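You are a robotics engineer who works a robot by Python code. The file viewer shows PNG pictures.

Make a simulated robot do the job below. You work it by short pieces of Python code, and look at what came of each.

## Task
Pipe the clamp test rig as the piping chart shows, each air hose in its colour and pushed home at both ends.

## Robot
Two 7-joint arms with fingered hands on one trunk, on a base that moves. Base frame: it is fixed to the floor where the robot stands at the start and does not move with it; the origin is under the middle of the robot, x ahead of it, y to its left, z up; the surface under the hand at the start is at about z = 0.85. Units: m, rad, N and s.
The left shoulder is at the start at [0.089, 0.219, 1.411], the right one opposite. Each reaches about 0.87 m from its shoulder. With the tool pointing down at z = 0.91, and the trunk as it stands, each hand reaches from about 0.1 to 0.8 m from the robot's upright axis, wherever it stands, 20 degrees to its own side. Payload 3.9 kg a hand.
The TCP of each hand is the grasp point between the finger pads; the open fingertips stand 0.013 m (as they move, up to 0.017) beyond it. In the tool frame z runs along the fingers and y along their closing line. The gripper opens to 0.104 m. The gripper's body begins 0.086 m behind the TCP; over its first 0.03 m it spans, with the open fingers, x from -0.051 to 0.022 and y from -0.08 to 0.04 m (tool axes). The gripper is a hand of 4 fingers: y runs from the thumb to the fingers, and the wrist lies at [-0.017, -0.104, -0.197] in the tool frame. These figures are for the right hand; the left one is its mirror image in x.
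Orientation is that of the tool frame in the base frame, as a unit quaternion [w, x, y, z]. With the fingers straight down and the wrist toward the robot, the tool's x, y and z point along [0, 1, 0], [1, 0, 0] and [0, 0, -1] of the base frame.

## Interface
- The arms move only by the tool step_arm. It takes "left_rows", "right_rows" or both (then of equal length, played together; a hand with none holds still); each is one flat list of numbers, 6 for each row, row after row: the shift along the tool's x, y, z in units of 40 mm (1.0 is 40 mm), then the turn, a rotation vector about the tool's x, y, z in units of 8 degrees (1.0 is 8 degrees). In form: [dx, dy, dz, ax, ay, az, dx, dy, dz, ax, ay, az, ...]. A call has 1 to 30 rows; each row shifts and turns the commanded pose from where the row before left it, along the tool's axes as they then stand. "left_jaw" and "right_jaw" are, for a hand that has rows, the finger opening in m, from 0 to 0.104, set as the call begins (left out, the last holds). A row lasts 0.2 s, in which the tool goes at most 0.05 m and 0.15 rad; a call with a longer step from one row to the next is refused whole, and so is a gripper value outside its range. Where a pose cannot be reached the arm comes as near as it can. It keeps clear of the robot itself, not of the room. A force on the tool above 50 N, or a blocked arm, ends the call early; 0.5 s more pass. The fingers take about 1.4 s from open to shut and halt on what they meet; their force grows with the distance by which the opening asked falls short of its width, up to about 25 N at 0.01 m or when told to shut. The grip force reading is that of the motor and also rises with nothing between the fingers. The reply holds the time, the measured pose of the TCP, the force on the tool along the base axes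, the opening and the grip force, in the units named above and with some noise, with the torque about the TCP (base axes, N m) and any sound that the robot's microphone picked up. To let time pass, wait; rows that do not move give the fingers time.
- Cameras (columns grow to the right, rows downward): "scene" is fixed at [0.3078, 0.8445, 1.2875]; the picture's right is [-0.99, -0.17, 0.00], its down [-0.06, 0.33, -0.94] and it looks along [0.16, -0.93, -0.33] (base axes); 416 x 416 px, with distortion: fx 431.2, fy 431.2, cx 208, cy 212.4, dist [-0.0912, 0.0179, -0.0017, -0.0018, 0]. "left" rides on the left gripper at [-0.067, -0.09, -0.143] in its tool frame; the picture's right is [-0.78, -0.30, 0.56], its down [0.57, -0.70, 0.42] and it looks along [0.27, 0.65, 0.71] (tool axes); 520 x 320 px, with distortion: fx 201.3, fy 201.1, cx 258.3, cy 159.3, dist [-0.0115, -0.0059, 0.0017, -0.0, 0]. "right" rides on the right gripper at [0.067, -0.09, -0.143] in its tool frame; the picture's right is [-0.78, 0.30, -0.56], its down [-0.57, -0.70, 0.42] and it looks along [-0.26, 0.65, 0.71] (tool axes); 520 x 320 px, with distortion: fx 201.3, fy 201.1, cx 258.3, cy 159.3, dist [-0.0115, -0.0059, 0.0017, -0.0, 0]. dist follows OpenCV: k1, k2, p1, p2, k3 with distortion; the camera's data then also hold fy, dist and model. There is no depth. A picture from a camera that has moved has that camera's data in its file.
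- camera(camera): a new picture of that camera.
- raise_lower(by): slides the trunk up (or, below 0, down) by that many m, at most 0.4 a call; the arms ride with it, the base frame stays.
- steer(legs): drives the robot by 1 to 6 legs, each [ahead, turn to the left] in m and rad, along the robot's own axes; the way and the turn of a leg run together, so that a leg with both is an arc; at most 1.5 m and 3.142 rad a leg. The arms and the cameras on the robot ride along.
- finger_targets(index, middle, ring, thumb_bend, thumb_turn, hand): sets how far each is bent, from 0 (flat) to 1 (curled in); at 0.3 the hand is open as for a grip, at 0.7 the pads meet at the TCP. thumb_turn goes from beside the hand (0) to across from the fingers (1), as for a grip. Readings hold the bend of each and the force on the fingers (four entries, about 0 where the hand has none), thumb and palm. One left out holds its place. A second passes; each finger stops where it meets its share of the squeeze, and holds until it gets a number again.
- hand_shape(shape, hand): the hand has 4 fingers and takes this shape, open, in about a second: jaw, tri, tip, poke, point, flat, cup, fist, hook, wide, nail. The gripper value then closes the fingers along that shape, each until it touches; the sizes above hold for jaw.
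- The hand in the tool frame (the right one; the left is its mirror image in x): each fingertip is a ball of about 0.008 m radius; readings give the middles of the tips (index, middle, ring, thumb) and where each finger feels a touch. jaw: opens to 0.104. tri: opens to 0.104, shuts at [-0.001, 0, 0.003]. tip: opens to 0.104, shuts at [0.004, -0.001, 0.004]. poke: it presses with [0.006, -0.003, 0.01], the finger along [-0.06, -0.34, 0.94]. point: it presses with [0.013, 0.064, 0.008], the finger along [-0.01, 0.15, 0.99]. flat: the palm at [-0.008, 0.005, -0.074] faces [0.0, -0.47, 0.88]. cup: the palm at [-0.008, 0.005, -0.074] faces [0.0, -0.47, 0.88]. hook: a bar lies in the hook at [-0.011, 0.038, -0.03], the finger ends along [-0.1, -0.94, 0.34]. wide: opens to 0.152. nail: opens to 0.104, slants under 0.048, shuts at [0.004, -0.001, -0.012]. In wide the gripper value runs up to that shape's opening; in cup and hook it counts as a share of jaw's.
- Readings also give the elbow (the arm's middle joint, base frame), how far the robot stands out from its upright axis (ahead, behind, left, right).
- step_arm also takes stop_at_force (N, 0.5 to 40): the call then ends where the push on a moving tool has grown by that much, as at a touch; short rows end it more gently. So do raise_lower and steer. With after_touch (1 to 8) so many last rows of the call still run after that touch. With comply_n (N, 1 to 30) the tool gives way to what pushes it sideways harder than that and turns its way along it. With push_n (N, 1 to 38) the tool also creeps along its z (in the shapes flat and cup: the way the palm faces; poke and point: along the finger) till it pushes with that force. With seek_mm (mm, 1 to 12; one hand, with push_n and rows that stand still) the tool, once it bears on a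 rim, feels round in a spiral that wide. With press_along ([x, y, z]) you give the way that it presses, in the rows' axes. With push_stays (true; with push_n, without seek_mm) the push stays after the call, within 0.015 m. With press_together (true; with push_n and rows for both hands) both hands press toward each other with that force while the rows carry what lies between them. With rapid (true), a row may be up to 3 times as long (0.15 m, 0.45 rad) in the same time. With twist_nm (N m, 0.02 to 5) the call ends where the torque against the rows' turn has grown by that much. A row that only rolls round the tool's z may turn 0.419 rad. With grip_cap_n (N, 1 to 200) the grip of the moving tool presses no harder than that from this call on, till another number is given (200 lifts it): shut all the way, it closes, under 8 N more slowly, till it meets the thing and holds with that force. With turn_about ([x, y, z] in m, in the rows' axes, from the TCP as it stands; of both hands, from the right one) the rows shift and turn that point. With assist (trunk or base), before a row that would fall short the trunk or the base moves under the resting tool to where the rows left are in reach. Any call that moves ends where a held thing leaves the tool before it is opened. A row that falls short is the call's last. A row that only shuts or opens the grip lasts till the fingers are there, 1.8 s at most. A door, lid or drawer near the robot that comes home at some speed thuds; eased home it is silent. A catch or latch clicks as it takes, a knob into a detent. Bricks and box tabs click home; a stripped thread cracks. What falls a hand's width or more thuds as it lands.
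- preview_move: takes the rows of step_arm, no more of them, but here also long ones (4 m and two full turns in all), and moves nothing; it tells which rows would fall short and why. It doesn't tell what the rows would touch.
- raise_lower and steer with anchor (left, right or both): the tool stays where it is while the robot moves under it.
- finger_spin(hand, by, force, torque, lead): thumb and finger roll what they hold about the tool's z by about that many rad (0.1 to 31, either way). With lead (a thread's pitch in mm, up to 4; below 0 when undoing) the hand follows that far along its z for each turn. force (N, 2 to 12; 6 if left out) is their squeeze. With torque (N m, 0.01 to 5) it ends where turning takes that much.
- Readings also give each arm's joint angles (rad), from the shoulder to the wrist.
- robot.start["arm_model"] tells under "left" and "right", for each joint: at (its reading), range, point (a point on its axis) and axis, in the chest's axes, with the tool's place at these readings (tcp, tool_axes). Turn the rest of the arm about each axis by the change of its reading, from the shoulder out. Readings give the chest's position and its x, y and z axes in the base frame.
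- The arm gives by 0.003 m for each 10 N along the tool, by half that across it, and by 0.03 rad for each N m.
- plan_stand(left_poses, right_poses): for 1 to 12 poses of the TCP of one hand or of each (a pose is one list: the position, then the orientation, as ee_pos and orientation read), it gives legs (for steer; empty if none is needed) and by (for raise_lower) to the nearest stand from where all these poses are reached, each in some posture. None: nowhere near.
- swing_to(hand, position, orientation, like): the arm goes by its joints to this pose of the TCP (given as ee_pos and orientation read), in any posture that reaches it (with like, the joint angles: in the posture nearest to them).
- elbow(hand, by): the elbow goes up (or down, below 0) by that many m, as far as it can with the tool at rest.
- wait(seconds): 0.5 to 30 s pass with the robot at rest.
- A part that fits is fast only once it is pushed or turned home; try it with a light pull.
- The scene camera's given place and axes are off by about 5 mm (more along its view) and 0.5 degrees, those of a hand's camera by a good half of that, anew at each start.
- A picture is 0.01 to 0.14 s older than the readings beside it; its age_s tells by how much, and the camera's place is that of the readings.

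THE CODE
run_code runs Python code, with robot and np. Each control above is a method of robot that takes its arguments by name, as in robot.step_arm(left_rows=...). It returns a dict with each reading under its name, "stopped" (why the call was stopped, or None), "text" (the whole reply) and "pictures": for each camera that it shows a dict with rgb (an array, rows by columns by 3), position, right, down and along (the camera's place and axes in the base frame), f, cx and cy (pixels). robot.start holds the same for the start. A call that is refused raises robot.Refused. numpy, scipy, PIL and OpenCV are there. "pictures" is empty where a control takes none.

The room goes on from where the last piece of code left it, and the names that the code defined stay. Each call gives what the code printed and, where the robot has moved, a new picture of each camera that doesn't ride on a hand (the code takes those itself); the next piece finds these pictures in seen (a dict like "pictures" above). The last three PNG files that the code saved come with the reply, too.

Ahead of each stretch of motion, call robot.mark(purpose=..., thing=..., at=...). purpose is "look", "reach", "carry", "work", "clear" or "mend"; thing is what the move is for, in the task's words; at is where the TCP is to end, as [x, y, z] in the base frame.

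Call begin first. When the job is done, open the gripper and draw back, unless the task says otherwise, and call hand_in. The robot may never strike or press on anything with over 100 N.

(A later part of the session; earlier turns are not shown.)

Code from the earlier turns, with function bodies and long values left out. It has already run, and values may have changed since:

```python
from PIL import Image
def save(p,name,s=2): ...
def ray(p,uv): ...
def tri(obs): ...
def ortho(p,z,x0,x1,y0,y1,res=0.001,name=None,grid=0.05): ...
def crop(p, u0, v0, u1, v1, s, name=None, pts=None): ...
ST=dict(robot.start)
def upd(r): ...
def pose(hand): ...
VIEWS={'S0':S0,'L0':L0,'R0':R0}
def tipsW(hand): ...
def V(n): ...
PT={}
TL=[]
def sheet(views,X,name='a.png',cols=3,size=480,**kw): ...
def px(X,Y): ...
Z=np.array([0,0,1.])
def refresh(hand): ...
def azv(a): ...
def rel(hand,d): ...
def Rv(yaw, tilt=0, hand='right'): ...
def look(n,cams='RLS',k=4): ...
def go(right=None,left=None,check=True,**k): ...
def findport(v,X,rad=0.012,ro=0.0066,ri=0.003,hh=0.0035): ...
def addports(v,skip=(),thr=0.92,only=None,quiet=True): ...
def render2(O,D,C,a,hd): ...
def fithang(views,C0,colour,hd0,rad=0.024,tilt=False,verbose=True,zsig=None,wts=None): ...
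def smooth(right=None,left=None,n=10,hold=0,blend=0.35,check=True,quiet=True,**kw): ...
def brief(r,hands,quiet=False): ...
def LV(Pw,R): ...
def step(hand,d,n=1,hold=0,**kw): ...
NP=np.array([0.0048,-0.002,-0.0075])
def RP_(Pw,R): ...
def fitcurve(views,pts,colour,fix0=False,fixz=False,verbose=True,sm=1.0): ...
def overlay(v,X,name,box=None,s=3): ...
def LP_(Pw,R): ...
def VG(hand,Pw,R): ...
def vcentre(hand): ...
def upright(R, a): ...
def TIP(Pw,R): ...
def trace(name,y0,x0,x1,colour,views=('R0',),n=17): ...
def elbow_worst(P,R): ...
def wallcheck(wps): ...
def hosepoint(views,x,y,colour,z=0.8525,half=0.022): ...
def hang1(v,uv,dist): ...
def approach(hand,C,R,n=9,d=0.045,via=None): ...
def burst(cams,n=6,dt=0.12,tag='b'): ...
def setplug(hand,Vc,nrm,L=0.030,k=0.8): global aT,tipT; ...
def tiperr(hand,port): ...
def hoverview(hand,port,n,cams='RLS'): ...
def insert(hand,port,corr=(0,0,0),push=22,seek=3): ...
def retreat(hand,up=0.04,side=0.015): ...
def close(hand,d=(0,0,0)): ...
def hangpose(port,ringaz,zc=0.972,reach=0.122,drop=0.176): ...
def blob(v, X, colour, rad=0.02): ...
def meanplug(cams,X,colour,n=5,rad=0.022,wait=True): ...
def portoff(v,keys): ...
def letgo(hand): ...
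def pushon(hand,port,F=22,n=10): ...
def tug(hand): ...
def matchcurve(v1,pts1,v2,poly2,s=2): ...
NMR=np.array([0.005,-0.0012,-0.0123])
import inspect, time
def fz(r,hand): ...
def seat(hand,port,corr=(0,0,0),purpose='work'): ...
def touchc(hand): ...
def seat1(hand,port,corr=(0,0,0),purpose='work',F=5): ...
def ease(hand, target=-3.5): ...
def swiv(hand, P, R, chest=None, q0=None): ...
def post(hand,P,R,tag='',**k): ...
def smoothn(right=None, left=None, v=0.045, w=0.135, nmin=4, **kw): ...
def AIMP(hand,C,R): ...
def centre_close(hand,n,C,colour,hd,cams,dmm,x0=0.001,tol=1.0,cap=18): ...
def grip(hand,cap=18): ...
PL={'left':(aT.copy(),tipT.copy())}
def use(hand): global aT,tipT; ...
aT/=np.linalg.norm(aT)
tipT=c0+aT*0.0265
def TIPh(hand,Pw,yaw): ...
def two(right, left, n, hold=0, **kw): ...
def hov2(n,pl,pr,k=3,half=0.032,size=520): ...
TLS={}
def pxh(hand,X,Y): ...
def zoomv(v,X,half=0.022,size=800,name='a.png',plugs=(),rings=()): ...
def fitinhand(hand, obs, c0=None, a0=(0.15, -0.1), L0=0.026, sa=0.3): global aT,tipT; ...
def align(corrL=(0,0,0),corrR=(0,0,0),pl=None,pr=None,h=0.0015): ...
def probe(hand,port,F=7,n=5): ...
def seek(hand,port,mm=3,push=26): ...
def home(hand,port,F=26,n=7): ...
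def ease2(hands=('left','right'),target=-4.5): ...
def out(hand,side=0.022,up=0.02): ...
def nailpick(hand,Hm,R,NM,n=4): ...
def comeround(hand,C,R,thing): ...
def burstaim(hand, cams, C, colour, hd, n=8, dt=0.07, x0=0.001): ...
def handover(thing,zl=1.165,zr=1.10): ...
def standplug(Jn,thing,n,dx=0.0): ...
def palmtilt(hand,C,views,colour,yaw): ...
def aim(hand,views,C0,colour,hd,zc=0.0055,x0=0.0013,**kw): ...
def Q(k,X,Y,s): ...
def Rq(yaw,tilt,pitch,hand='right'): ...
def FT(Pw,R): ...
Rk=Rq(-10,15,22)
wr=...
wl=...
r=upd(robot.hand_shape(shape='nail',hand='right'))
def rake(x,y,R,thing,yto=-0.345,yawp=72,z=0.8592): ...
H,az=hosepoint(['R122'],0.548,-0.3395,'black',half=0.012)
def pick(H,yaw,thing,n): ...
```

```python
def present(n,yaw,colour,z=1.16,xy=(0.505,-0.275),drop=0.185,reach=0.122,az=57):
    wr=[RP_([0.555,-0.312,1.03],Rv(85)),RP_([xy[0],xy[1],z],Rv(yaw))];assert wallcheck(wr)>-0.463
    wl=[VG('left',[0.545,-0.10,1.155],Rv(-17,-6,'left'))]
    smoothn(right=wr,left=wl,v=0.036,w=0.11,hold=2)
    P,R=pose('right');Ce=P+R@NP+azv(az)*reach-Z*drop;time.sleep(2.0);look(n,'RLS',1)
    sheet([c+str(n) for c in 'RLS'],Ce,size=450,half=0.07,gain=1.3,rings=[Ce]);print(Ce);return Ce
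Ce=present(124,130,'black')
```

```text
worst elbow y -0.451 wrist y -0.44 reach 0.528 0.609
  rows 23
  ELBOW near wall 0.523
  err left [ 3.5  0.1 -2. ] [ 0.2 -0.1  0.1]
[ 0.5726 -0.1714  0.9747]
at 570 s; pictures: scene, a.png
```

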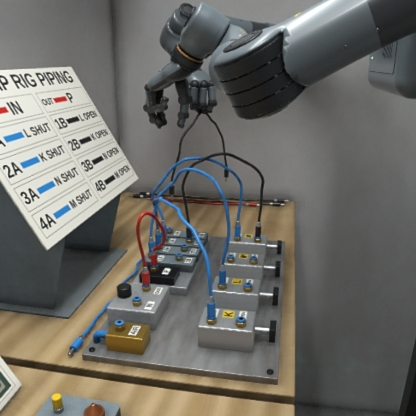

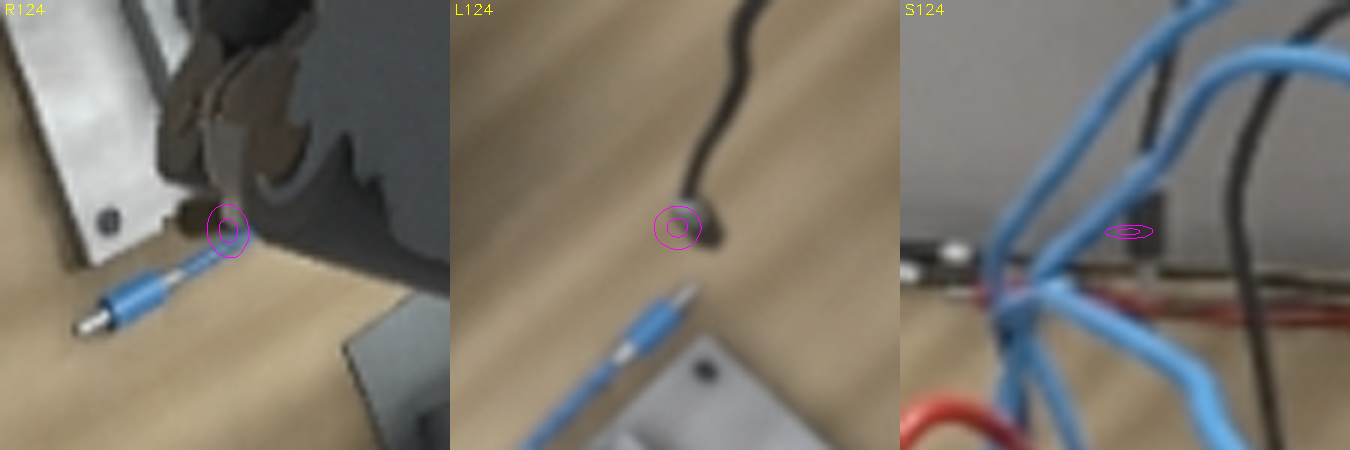

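```python
def T3(*pts): 
    C,e=tri([(V(px(*p)[0]),px(*p)[1]) for p in pts]);print(C,e);return C
C=T3((703,228),(1146,226),(200,218))
comeround('left',C,Rv(-20,-7,'left'),'hanging black plug for L OPEN')
time.sleep(1.0);look(125,'RLS',2);P,R=refresh('left');Vw=P+R@np.array([0.001,0.0005,0.0035]);Ct=P+R@np.array([0.0012,0.0005,0.0055])
sheet(['R125','L125','S125'],Vw,plugs=[(Ct,-Z)],size=560,half=0.035,gain=1.8)
```

```text
[ 0.5669 -0.1775  0.9742] [array([ 0.1, -0.4]), array([0.7, 0.3]), array([0.8, 0.5])]
  rows 12
  ELBOW near wall 0.524
at 575 s; pictures: scene, a.png
```

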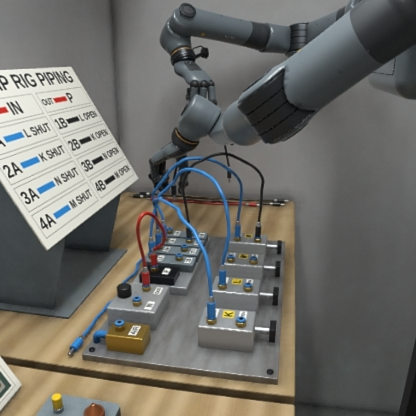

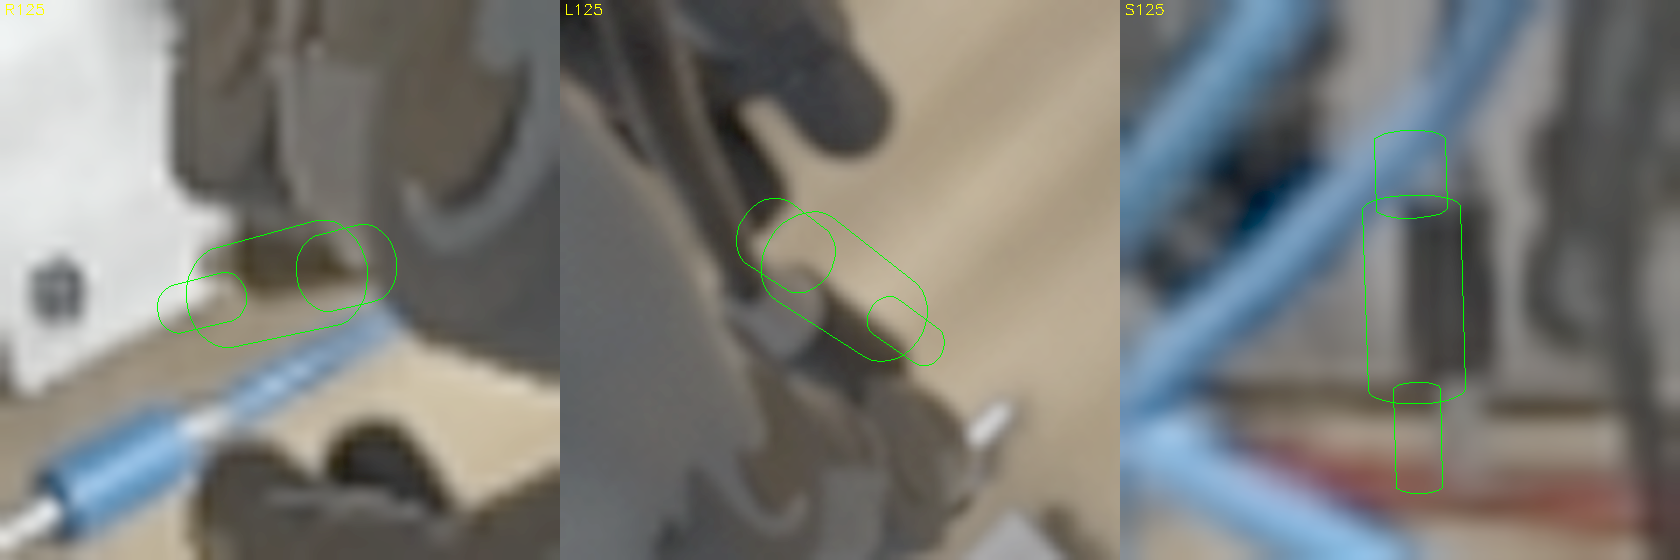

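```python
def T3w(pts,w):
    A=np.zeros((3,3));b=np.zeros(3)
    for p,k in zip(pts,w):
        v,uv=px(*p);d=ray(V(v),uv);M=(np.eye(3)-np.outer(d,d))*k;A+=M;b+=M@V(v)['position']
    return np.linalg.solve(A,b)
def manaim(hand,pts,w,go=True):
    C=T3w(pts,w);P,R=refresh(hand);m=1 if hand=='left' else -1;c=R.T@(C-P);u=R.T@-Z
    d=c-np.array([m*0.001+u[0]*0.002,0.0005,0.0055]);print('in hand',(c*1000).round(1),'shift (tool)',(d*1000).round(1));return C,R@d
def showaim(hand,n,cams,size=520):
    look(n,cams,2);P,R=refresh(hand);m=1 if hand=='left' else -1;u=R.T@-Z;Ct=P+R@np.array([m*0.001+u[0]*0.002,0.0005,0.0055])
    sheet([c+str(n) for c in cams],Ct,plugs=[(Ct,-Z)],size=size,half=0.03,gain=1.8)
C,d=manaim('left',[(832,346),(1450,292)],[9,1])
step('left',d,n=2,hold=2);time.sleep(0.7);showaim('left',126,'LS')
```

```text
in hand [ 4.4 -7.3  2.2] shift (tool) [ 3.1 -7.8 -3.3]
  ELBOW near wall 0.524
  577.9 left [0.5614, -0.1706, 0.9821] F [0.9, 1.1, -0.1] open 0.0305 grip 0.0 ff [0.0, 0.0, 0.0, 0.0, 0.0, 0.1]
at 578 s; pictures: scene, a.png
```

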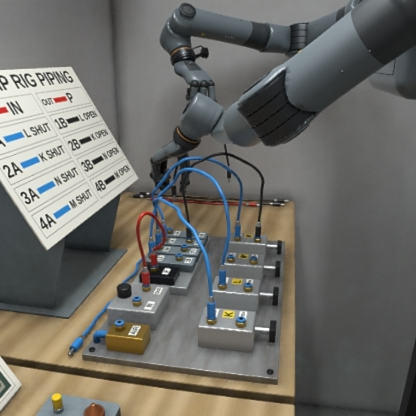

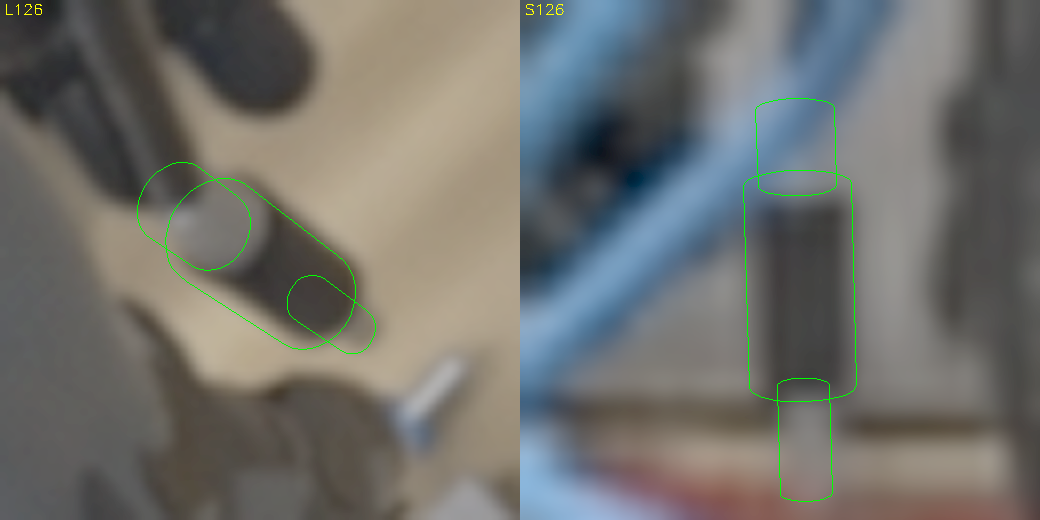

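```python
step('left',-pose('left')[1][:,0]*0.0007);grip('left');ff=ST['left_finger forces'];assert min(ff[0],ff[1])>4 and ff[4]>8
c0=touchc('left');a=np.array([0.15,-0.06,1]);a/=np.linalg.norm(a);PL['left']=(a,c0+a*0.027)
handover('black hose')
look(127,'RLS',2);save(VIEWS['L127'],'b.png',2);crop(VIEWS['S127'],130,150,250,260,6,'c.png');
```

```text
ELBOW near wall 0.524
  578.8 left [0.5606, -0.1716, 0.9808] F [0.8, -0.2, 0.2] open 0.0305 grip 0.1 ff [0.0, 0.0, 0.1, 0.0, 0.0, 0.0]
  ELBOW near wall 0.524
  581.0 left [0.5605, -0.1716, 0.9808] F [-0.4, 0.4, 0.0] open 0.0049 grip 18.3 ff [8.5, 10.1, 0.0, 0.0, 16.2, 0.0]
  tips [[-0.007, 0.0079, 0.0036], [0.0117, 0.0098, 0.0035], [0.0003, -0.0103, 0.0025]] touch [[-0.0037, 0.0047, 0.003], [0.0065, 0.0061, 0.0035], None, [0.0007, -0.0048, 0.0029]]
  worst elbow y -0.452 wrist y -0.335 reach 0.507 0.528
  rows 11
  ELBOW near wall 0.525
  583.8 right [0.5104, -0.2154, 1.0911] F [0.9, 0.1, 0.4] open 0.0002 grip 5.1 ff [0.1, 0.0, 0.0, 0.0, 0.0, 0.1]
  583.8 left [0.5254, -0.089, 1.1694] F [0.7, 1.1, -0.5] open 0.0042 grip 18.0 ff [8.9, 11.6, 0.0, 0.0, 16.0, 0.1]
  worst elbow y -0.454 wrist y -0.418 reach 0.507 0.562
  rows 9
  ELBOW near wall 0.522
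  err right [2.7 1.3 0.6] [ 0.3 -0.1  0.3]
  ELBOW near wall 0.522
  588.6 left [0.5257, -0.0894, 1.1695] F [0.0, 0.5, -0.2] open 0.0041 grip 18.6 ff [10.1, 12.4, 0.0, 0.0, 16.4, 0.0]
at 589 s; pictures: scene, b.png, c.png
```

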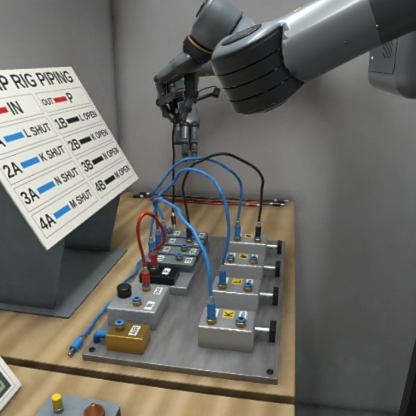

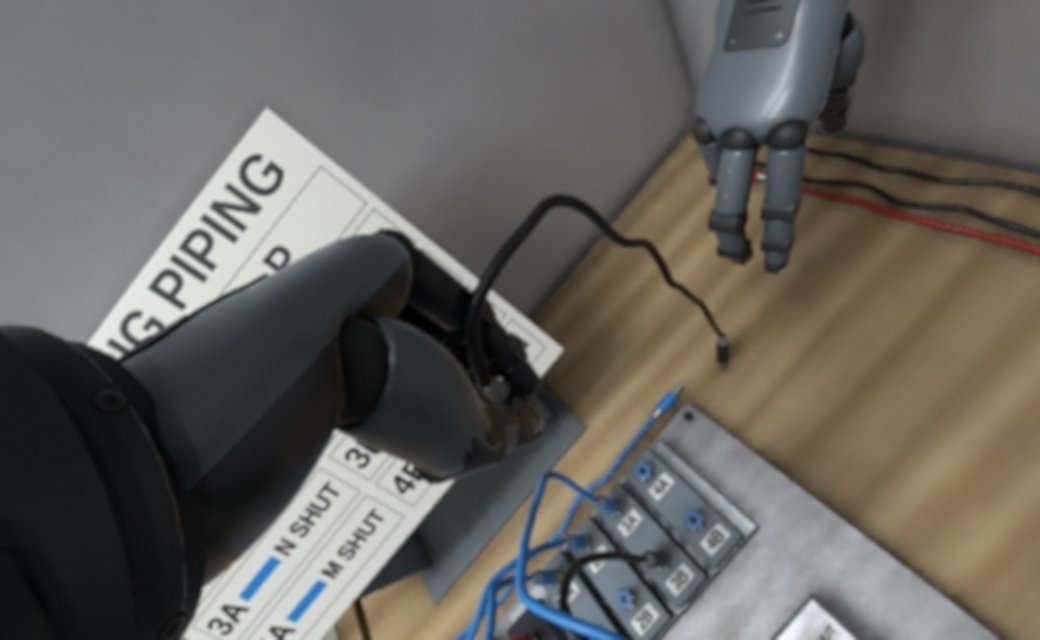

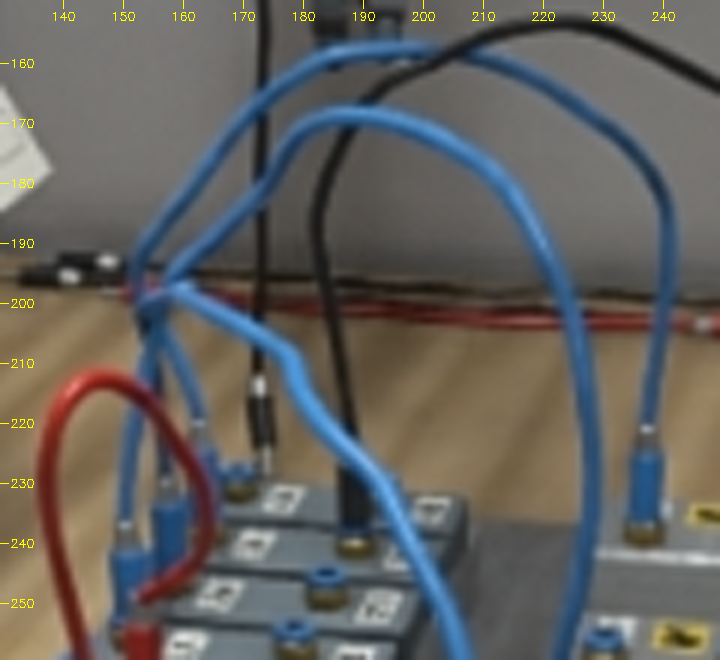

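```python
Jn,e=tri([(V('L127'),np.array([723,338])/2-0.25),(V('S127'),np.array([172.6,212.3]))]);print(Jn,e)
Tp,e=tri([(V('L127'),np.array([724,367])/2-0.25),(V('S127'),np.array([174,228.5]))]);print(Tp,e)
assert 0.87<Jn[2]<0.903
Ce,RR=standplug(Jn-Z*0.0015,'hanging black plug for 1B',128,dx=0.0)
time.sleep(0.5);look(128,'RLS',2);sheet(['R128','L128','S128'],Ce,size=500,half=0.05,gain=1.4,plugs=[(Ce,-Z)])
```

```text
[ 0.5788 -0.233   0.8932] [array([-1.1, -0.6]), array([0.8, 0.3])]
[ 0.5726 -0.2157  0.8532] [array([-0.6, -0.3]), array([0.5, 0.2])]
  worst elbow y -0.447 wrist y -0.43 reach 0.566 0.597
  rows 20
at 598 s; pictures: scene, a.png
```

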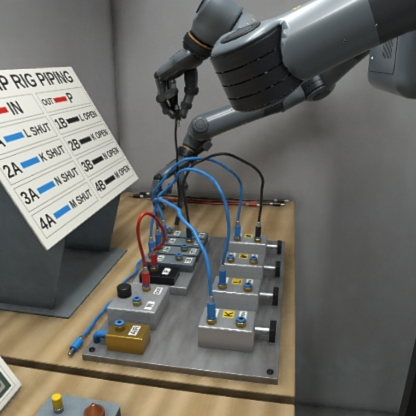

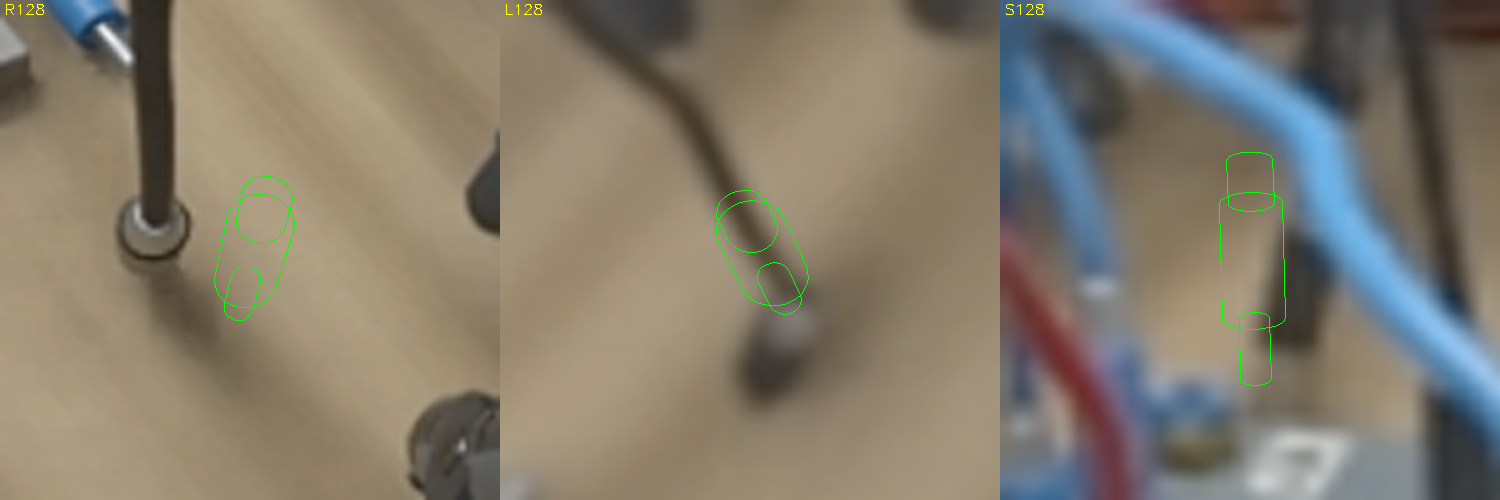

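```python
C=T3((153,232),(770,365),(1292,293));Jn=T3((156,215),(797,312))
print(np.degrees(np.arccos((Jn-C)[2]/np.linalg.norm(Jn-C))))
```

```text
[ 0.5664 -0.2166  0.876 ] [array([-1.2, -0.8]), array([-0.1, -0.9]), array([0.2, 0.4])]
[ 0.5623 -0.2228  0.8929] [array([-0.8,  0.6]), array([-0.3, -0.2])]
23.665234895214184
at 598 s; pictures: none, as the robot has not moved
```

```python
Ce=np.array([0.564,-0.221,0.877])
smoothn(left=[rel('left',[0,0,0.0065])],right=[AIMP('right',Ce-RR[:,0]*0.03+Z*0.012,RR)],nmin=6,hold=2)
time.sleep(0.7);look(129,'RLS',2);sheet(['R129','L129','S129'],Ce,size=500,half=0.04,gain=1.4,plugs=[(Ce,-Z)])
```

```text
rows 6
at 601 s; pictures: scene, a.png
```

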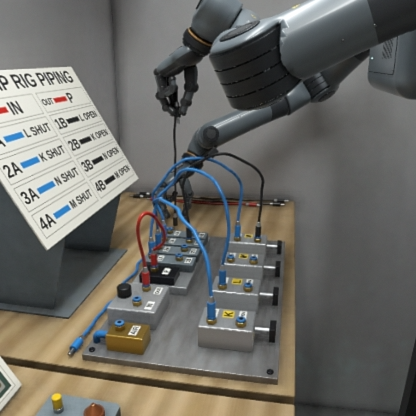

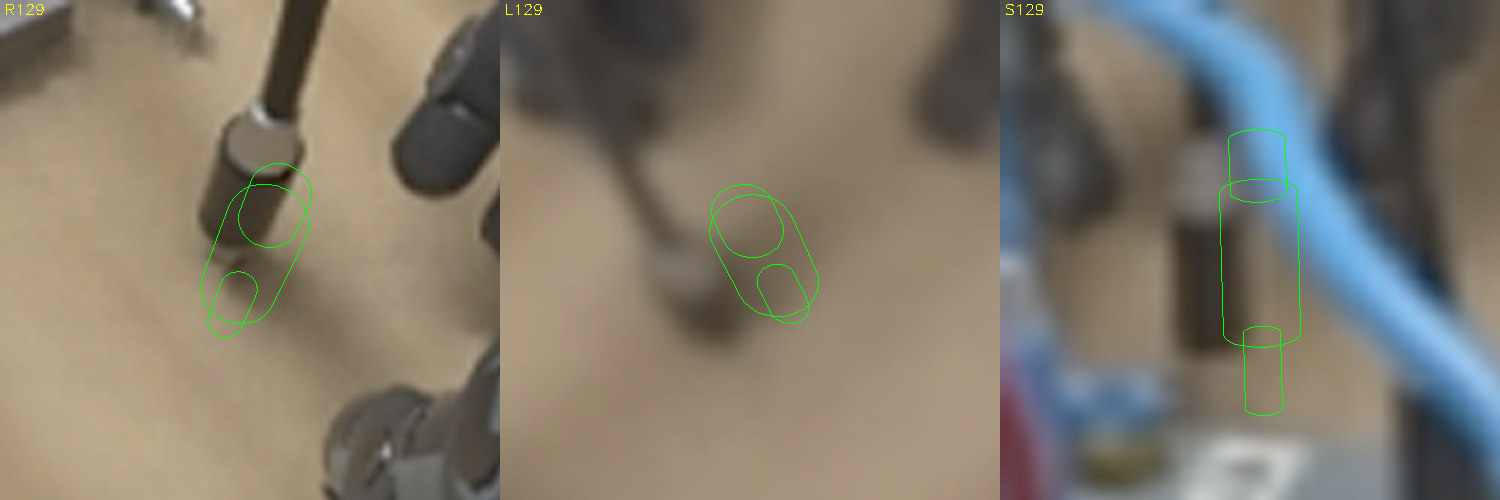

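```python
C=T3w([(247,181),(1210,278),(698,300)],[9,1,0.3]);print(C)
tl=palmtilt('right',C,['R129','L129'],'black',25)
RR=Rv(25,min(tl,-14));smoothn(right=[AIMP('right',C,RR)],v=0.03,nmin=5,hold=2);showaim('right',130,'RS')
```

```text
[ 0.571  -0.2107  0.8785]
[[ 0.571  -0.2107  0.8995]
 [ 0.5697 -0.2093  0.9384]
 [ 0.5666 -0.2105  0.9784]
 [ 0.5629 -0.2107  1.0289]] length 0.13
  hose offset at the palm 1.9 tilt -15.3
  rows 5
at 602 s; pictures: scene, a.png
```

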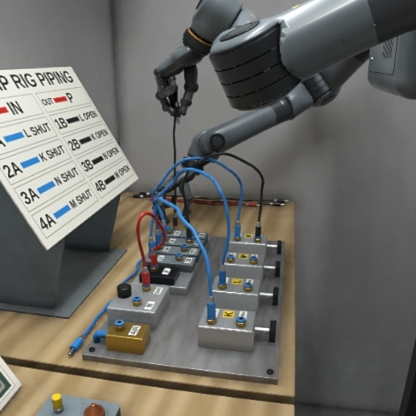

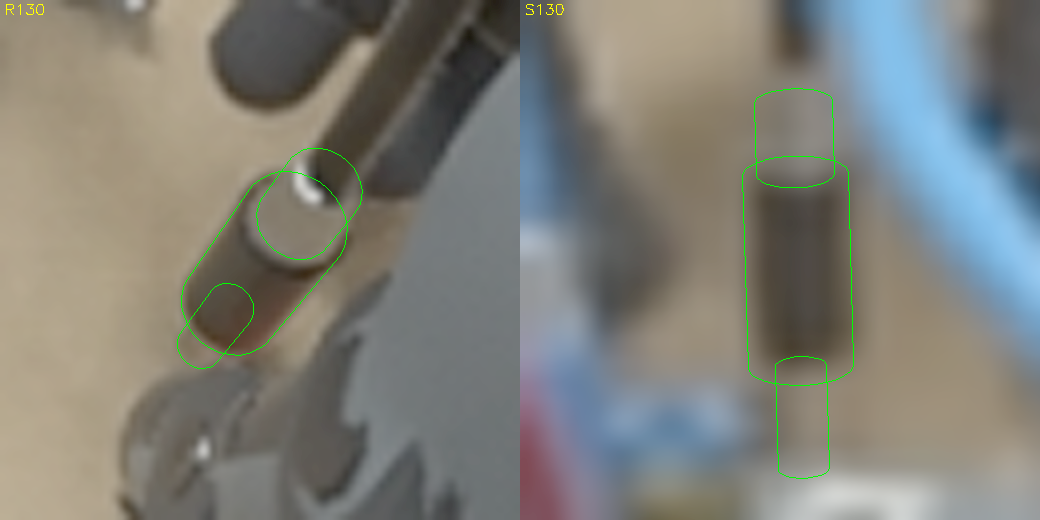

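```python
grip('right');ff=ST['right_finger forces'];assert min(ff[0],ff[1])>3 and ff[4]>7
c0=touchc('right');print(c0);a=np.array([-0.2,-0.08,1]);a/=np.linalg.norm(a);PL['right']=(a,c0*[1,1,0]+[0,0,0.004]+a*0.0265)
c0=touchc('left');print(c0,ST['left_finger forces']);a=np.array([0.17,-0.08,1]);a/=np.linalg.norm(a);PL['left']=(a,c0+a*0.027)
wr=[TIPh('right',[0.59,-0.185,1.04],27),TIPh('right',[0.535,-0.065,1.125],27),TIPh('right',[0.47,0.035,1.075],25),TIPh('right',[0.478,0.053,0.96],25),TIPh('right',PT['1B']+Z*0.008,25)]
wl=[TIPh('left',[0.485,-0.02,1.145],-10),TIPh('left',[0.405,0.07,1.075],8),TIPh('left',[0.36,0.135,0.99],28),TIPh('left',[0.345,0.166,0.945],38),TIPh('left',PT['LO']+Z*0.008,40)]
assert wallcheck(wr)>-0.468
r=two(wr,wl,30,dur=[1.25,1.1,0.95,0.9,0.5],dry=True)
```

```text
604.1 right [0.5711, -0.2125, 0.8823] F [-0.2, 0.1, -0.1] open 0.0035 grip 17.7 ff [8.5, 7.8, 0.1, 0.1, 16.4, 0.0]
  tips [[0.0072, 0.007, 0.0039], [-0.0103, 0.0066, 0.0042], [-0.0002, -0.0119, 0.0022]] touch [[0.0043, 0.0041, 0.0018], [-0.0068, 0.0032, 0.0085], None, [-0.001, -0.0067, 0.0027]]
[-0.001   0.      0.0043]
[0.0018 0.002  0.0032] [10.1, 12.6, 0.1, 0.0, 16.6, 0.0]
  worst elbow y -0.465 wrist y -0.316 reach 0.368 0.546
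   right max step 0.031 0.021
   worst elbow -0.466
   left max step 0.026 0.075
   plug distance [0.33 0.29 0.23 0.22 0.2  0.19 0.17 0.17 0.17 0.18]
every row is in reach
left fingertips at the last pose, as now bent (base frame): [[0.356, 0.169, 0.95], [0.346, 0.183, 0.946], [0.311, 0.193, 1.009], [0.338, 0.162, 0.948]]
right fingertips at the last pose, as now bent (base frame): [[0.499, 0.074, 0.947], [0.506, 0.057, 0.943], [0.502, 0.022, 1.001], [0.484, 0.059, 0.946]]
at 604 s; pictures: scene
```

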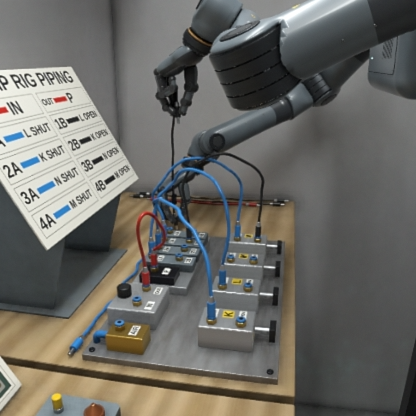

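```python
wl[1]=TIPh('left',[0.40,0.065,1.075],6);wl[2]=TIPh('left',[0.345,0.135,0.985],28);wl[3]=TIPh('left',[0.339,0.164,0.945],38)
robot.mark(purpose='carry',thing='black hose to 1B and L OPEN',at=[float(x) for x in wr[-1][0]])
r=two(wr,wl,29,hold=1,dur=[1.25,1.1,0.95,0.9,0.5])
if r is not None: hov2(131,'LO','1B');save(VIEWS['R131'],'c.png',2)
```

```text
right max step 0.032 0.021
   worst elbow -0.466
   left max step 0.029 0.087
   plug distance [0.33 0.28 0.23 0.22 0.19 0.19 0.18 0.18 0.18 0.18]
  610.3 right [0.4962, 0.0644, 0.9477] F [0.6, 0.5, 1.4] open 0.0035 grip 17.8 ff [9.7, 8.4, 0.0, 0.0, 15.5, 0.1]
  610.3 left [0.3434, 0.1684, 0.9512] F [-1.0, -0.4, 0.8] open 0.0041 grip 18.2 ff [10.6, 12.8, 0.0, 0.1, 16.2, 0.0]
   err right [ 0.4  1.  -2.4]
   err left [ 0.4 -0.1 -2.9]
left tip-port mm [ 0.6 -0.2  5.1] touch centre [2.7 1.9 3.5] [10.6, 12.8, 0.0, 0.1, 16.2, 0.0]
right tip-port mm [0.3 0.6 5.6] touch centre [-0.8  0.3  4. ] [9.7, 8.4, 0.0, 0.0, 15.5, 0.1]
at 610 s; pictures: scene, a.png, b.png, c.png
```

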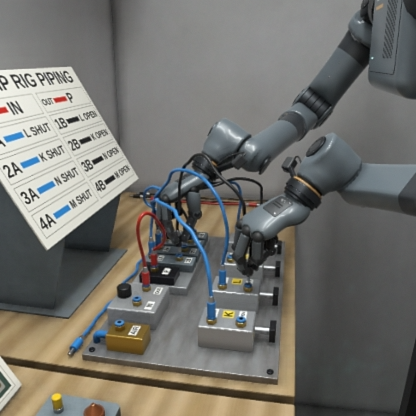

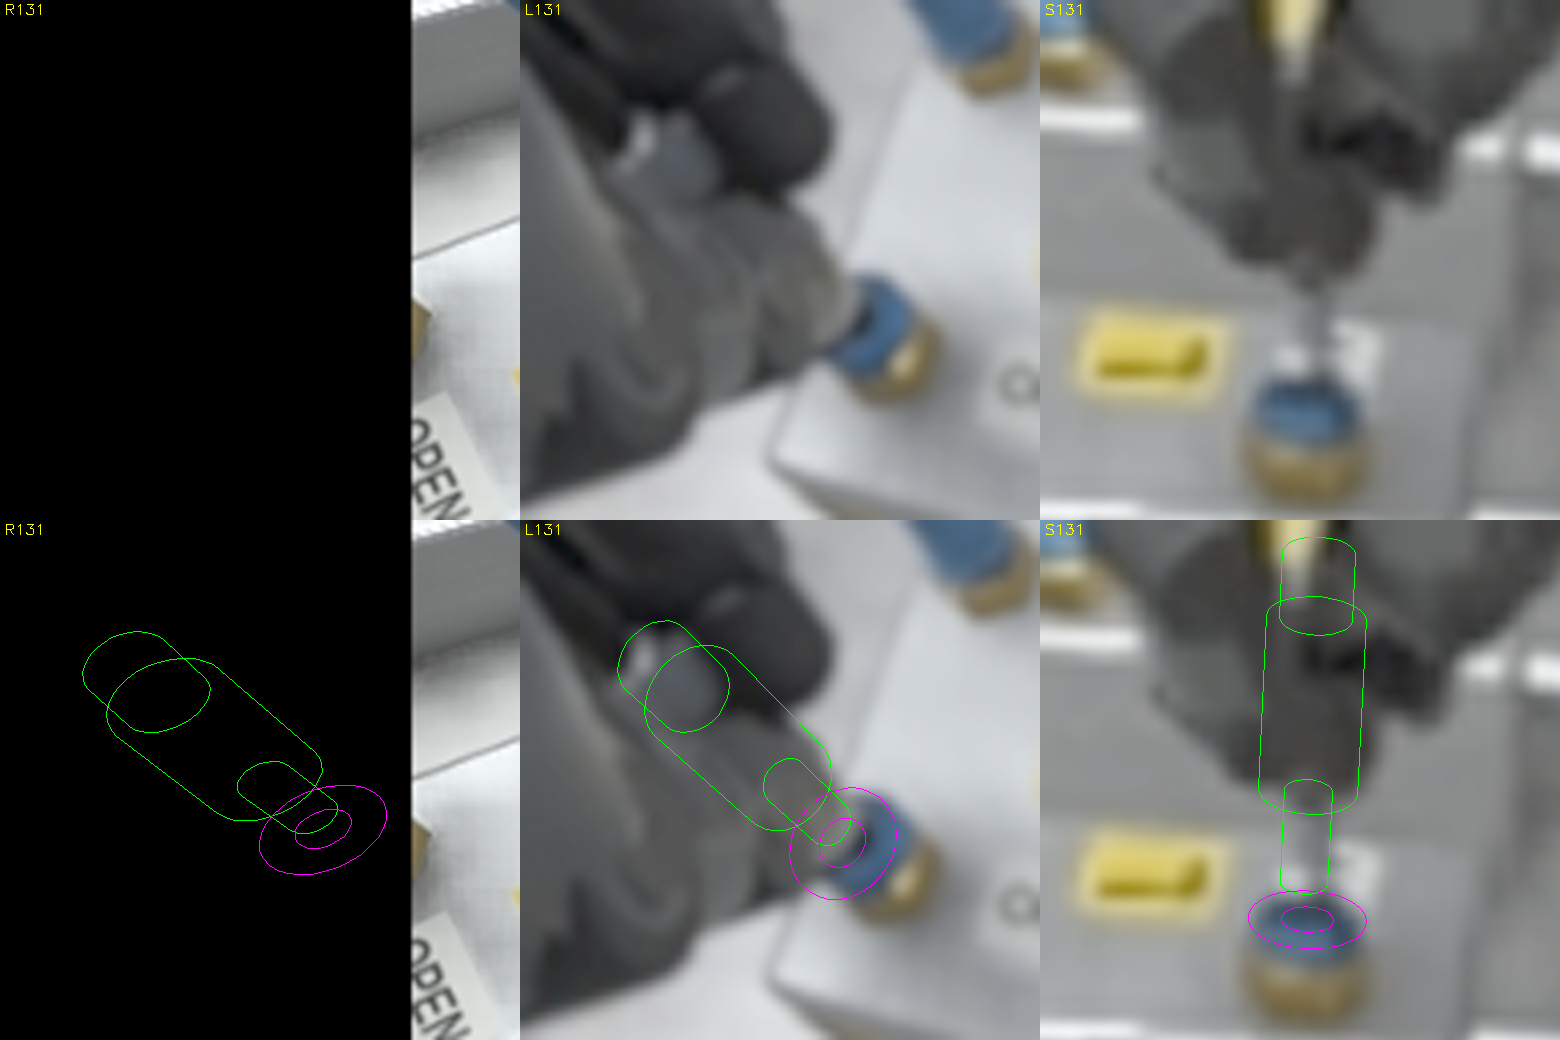

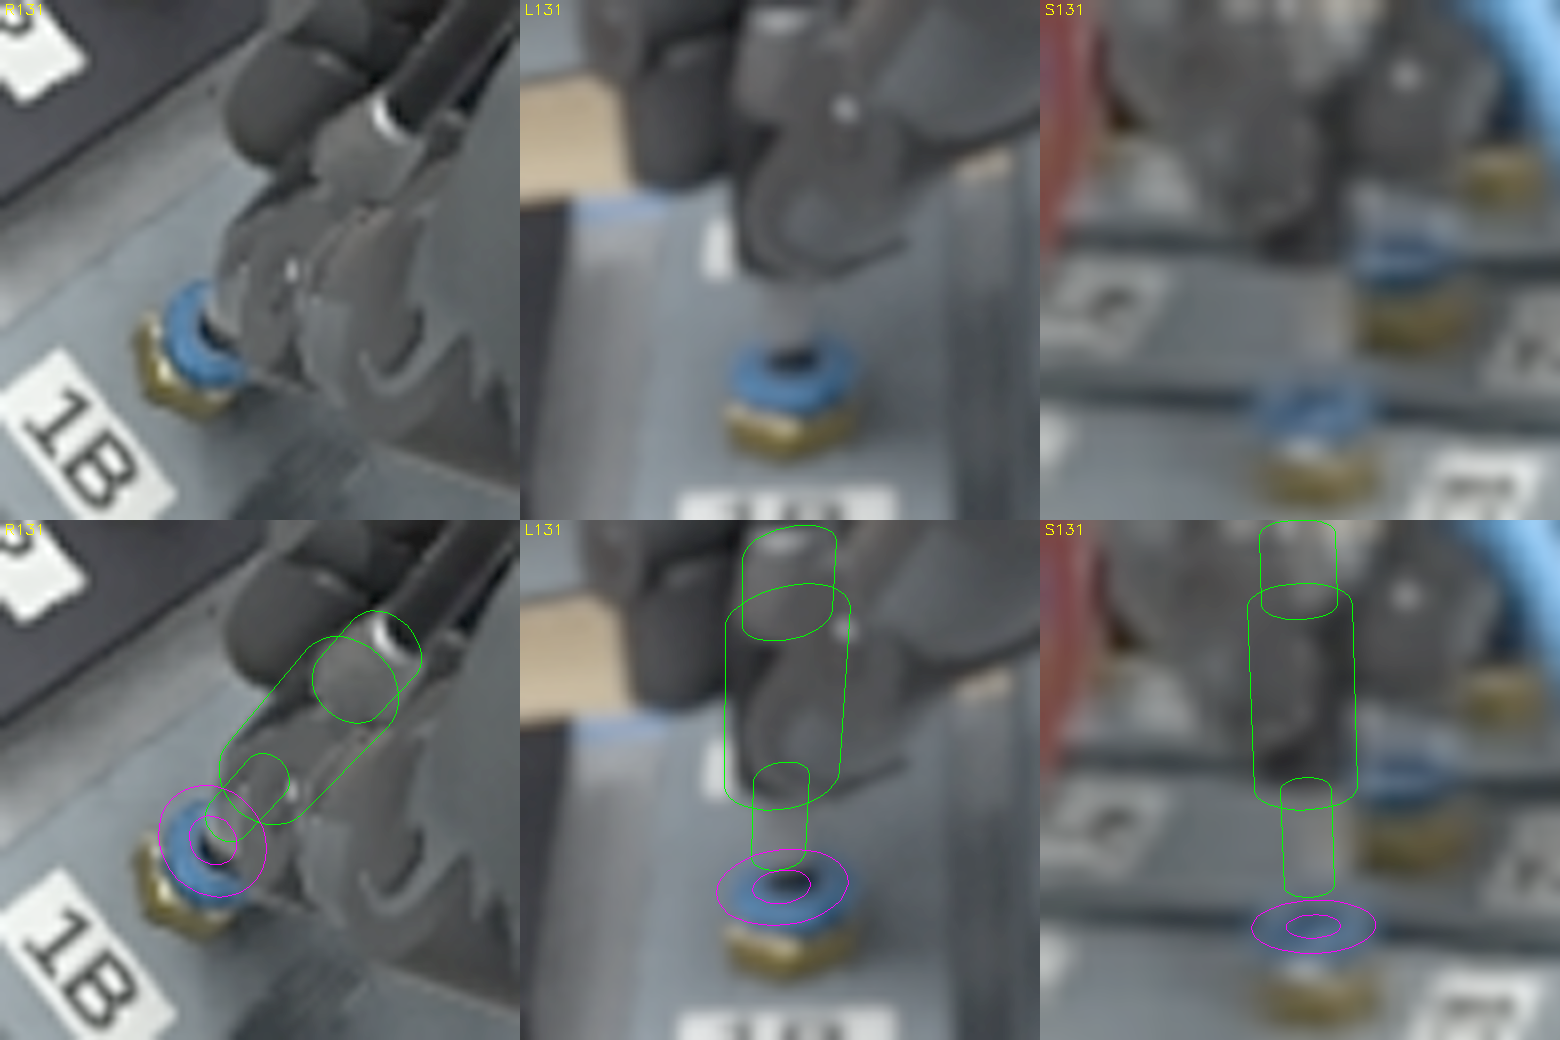

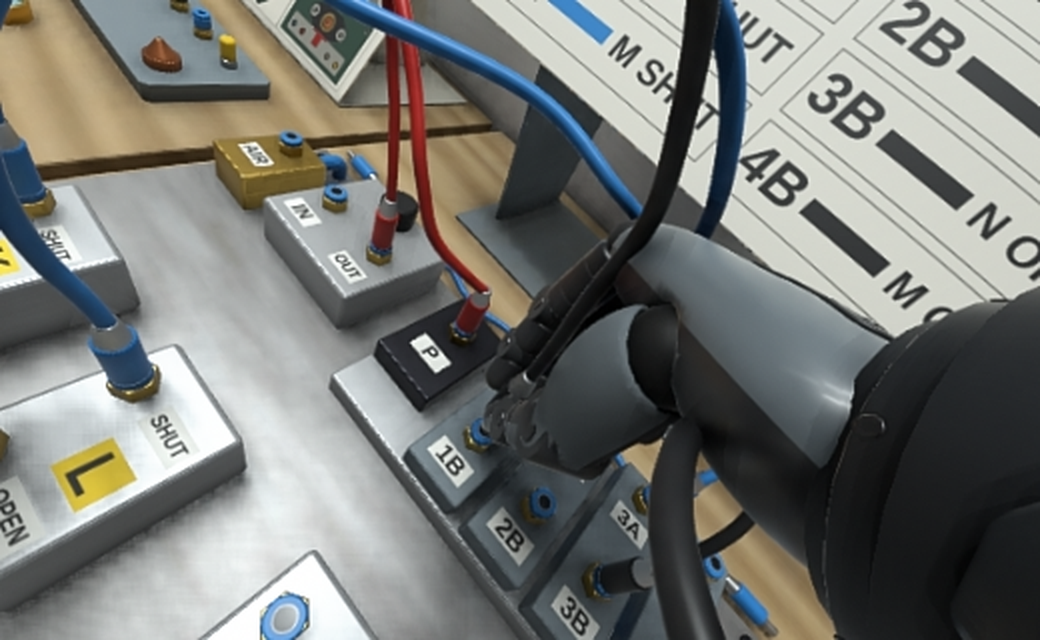

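```python
align(corrL=(-1.4,0,0),corrR=(-1.3,0.3,0),pl='LO',pr='1B',h=0.0015)
def plugin(hand,port,F0=8,F=27):
    dz=probe(hand,port,F=F0)
    if dz<-2.3: return home(hand,port,F=F)
    print('  not in');return False
okL=plugin('left','LO');okR=plugin('right','1B',F0=9);print(okL,okR)
```

```text
left tip-port mm [ 0.3 -0.2  2.7]
   right tip-port mm [0.4 1.8 2. ]
  612.7 left [0.3448, 0.1685, 0.9397] F [-1.9, 2.2, 5.8] open 0.0045 grip 17.6 ff [10.7, 14.8, 0.0, 0.1, 17.4, 0.0]
  dt 1.3 tip-port mm [ 1.  -0.5 -4. ]
   mean F [-0.92, 1.2, 3.19] touch centre [2.5 2.5 3.5]
  >> ['heard: snap']
  614.4 left [0.3447, 0.1691, 0.9293] F [-2.6, 1.4, 25.4] open 0.0049 grip 18.4 ff [13.1, 18.1, 0.0, 0.0, 22.7, 0.1]
  tip-port mm [  2.   -0.4 -15.2]
  615.8 right [0.4958, 0.0632, 0.9414] F [-0.2, 0.0, 9.6] open 0.0037 grip 18.1 ff [10.1, 9.8, 0.0, 0.1, 17.4, 0.1]
  dt 1.4 tip-port mm [-0.5  0.4  0.2]
   mean F [0.64, 0.34, 5.18] touch centre [-1.2  0.3  4.1]
  not in
True False
at 616 s; pictures: scene
```

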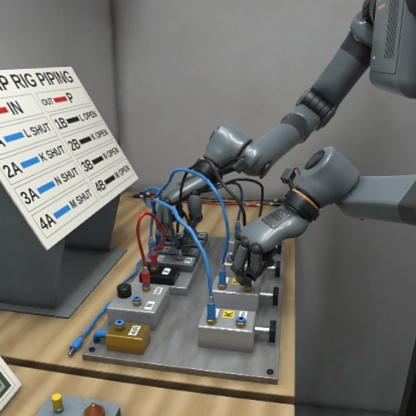

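```python
def slide(hand,port,dmm,F=6):
    use(hand);P,R=refresh(hand);v=R.T@np.array([dmm[0],dmm[1],0])*0.001/0.04/2
    r=upd(robot.step_arm(**{hand+'_rows':[float(v[0]),float(v[1]),float(v[2]),0,0,0]*2+[0.]*24},push_n=F,press_along=[float(x) for x in aT]));brief(r,(hand,))
    e=tiperr(hand,port)*1000;print('  tip-port mm',e.round(1));return e[2]
dz=slide('right','1B',(1.9,-0.6),F=7)
if dz<-1.8: okR=home('right','1B',F=28)
print(okR)
```

```text
617.2 right [0.4953, 0.0619, 0.942] F [-0.1, 0.7, 6.7] open 0.0037 grip 18.2 ff [10.3, 8.6, 0.1, 0.0, 17.4, 0.0]
  tip-port mm [ 0.2 -0.2  0.1]
False
at 617 s; pictures: scene
```

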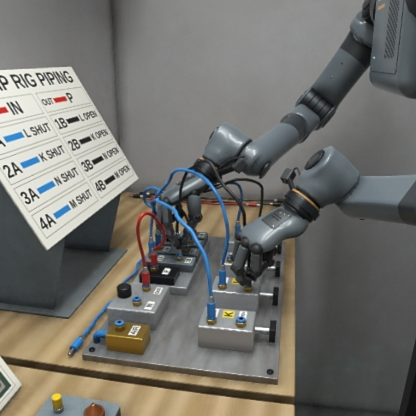

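```python
look(132,'RLS',5);use('right');P,R=refresh('right');pg=[(P+R@(tipT-aT*0.025),R@aT)]
def zoom3(n,port,pg,half=0.014,size=500,cams='RLS',dz=0.005):
    o=[]
    for c in cams:
        zoomv(c+str(n),PT[port]+Z*dz,half=half,size=size,plugs=pg,rings=[PT[port]],name='a.png');A=np.array(Image.open('a.png'));o.append(np.vstack([A[:,:size],A[:,size:]]))
        TLS[c]=list(TL)
    Image.fromarray(np.hstack(o)).save('a.png')
zoom3(132,'1B',pg)
```

```text
at 617 s; pictures: a.png
```

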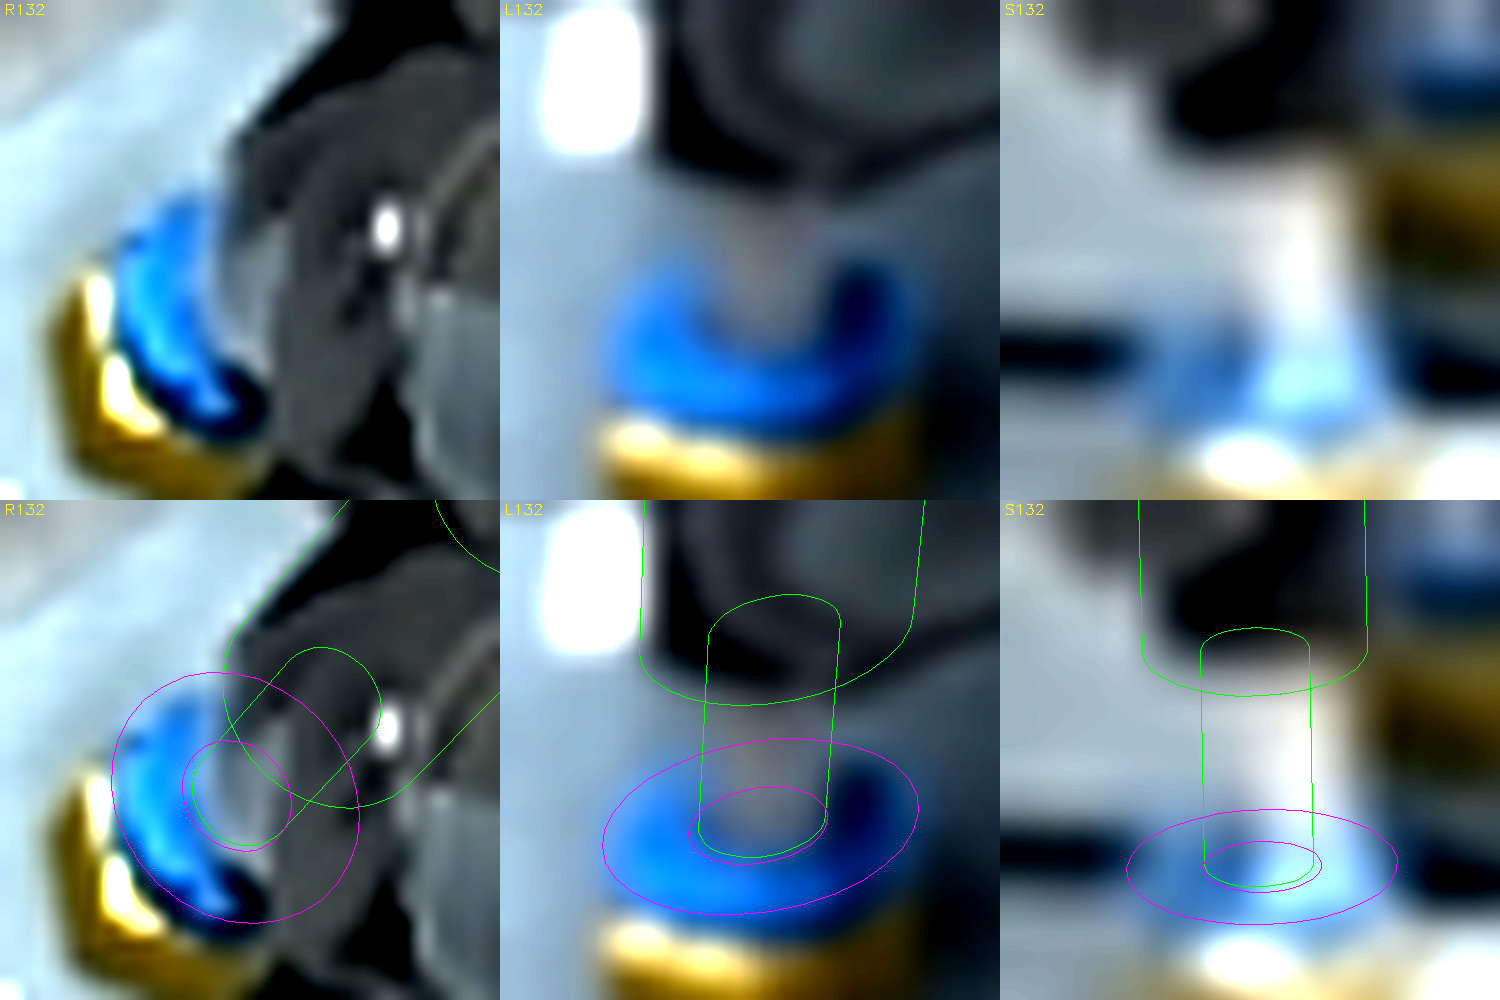

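```python
okR=seek('right','1B',mm=2,push=28);print(okR)
```

```text
>> ['the right tool went since the first touch: [0.0009, 0.0011, -0.0137]', 'heard: snap', 'stopped in row 5 (right hand): it sank and bears again, or is held from two sides; the commanded pose is now the measured one']
  620.4 right [0.4975, 0.0639, 0.9274] F [-3.9, -1.6, 5.5] open 0.0034 grip 18.6 ff [11.1, 11.3, 0.1, 0.1, 20.2, 0.0]
  dt 3.2 tip-port mm [  3.7   0.  -14.4] touch centre [-0.9 -0.2  4.4]
True
at 620 s; pictures: scene
```

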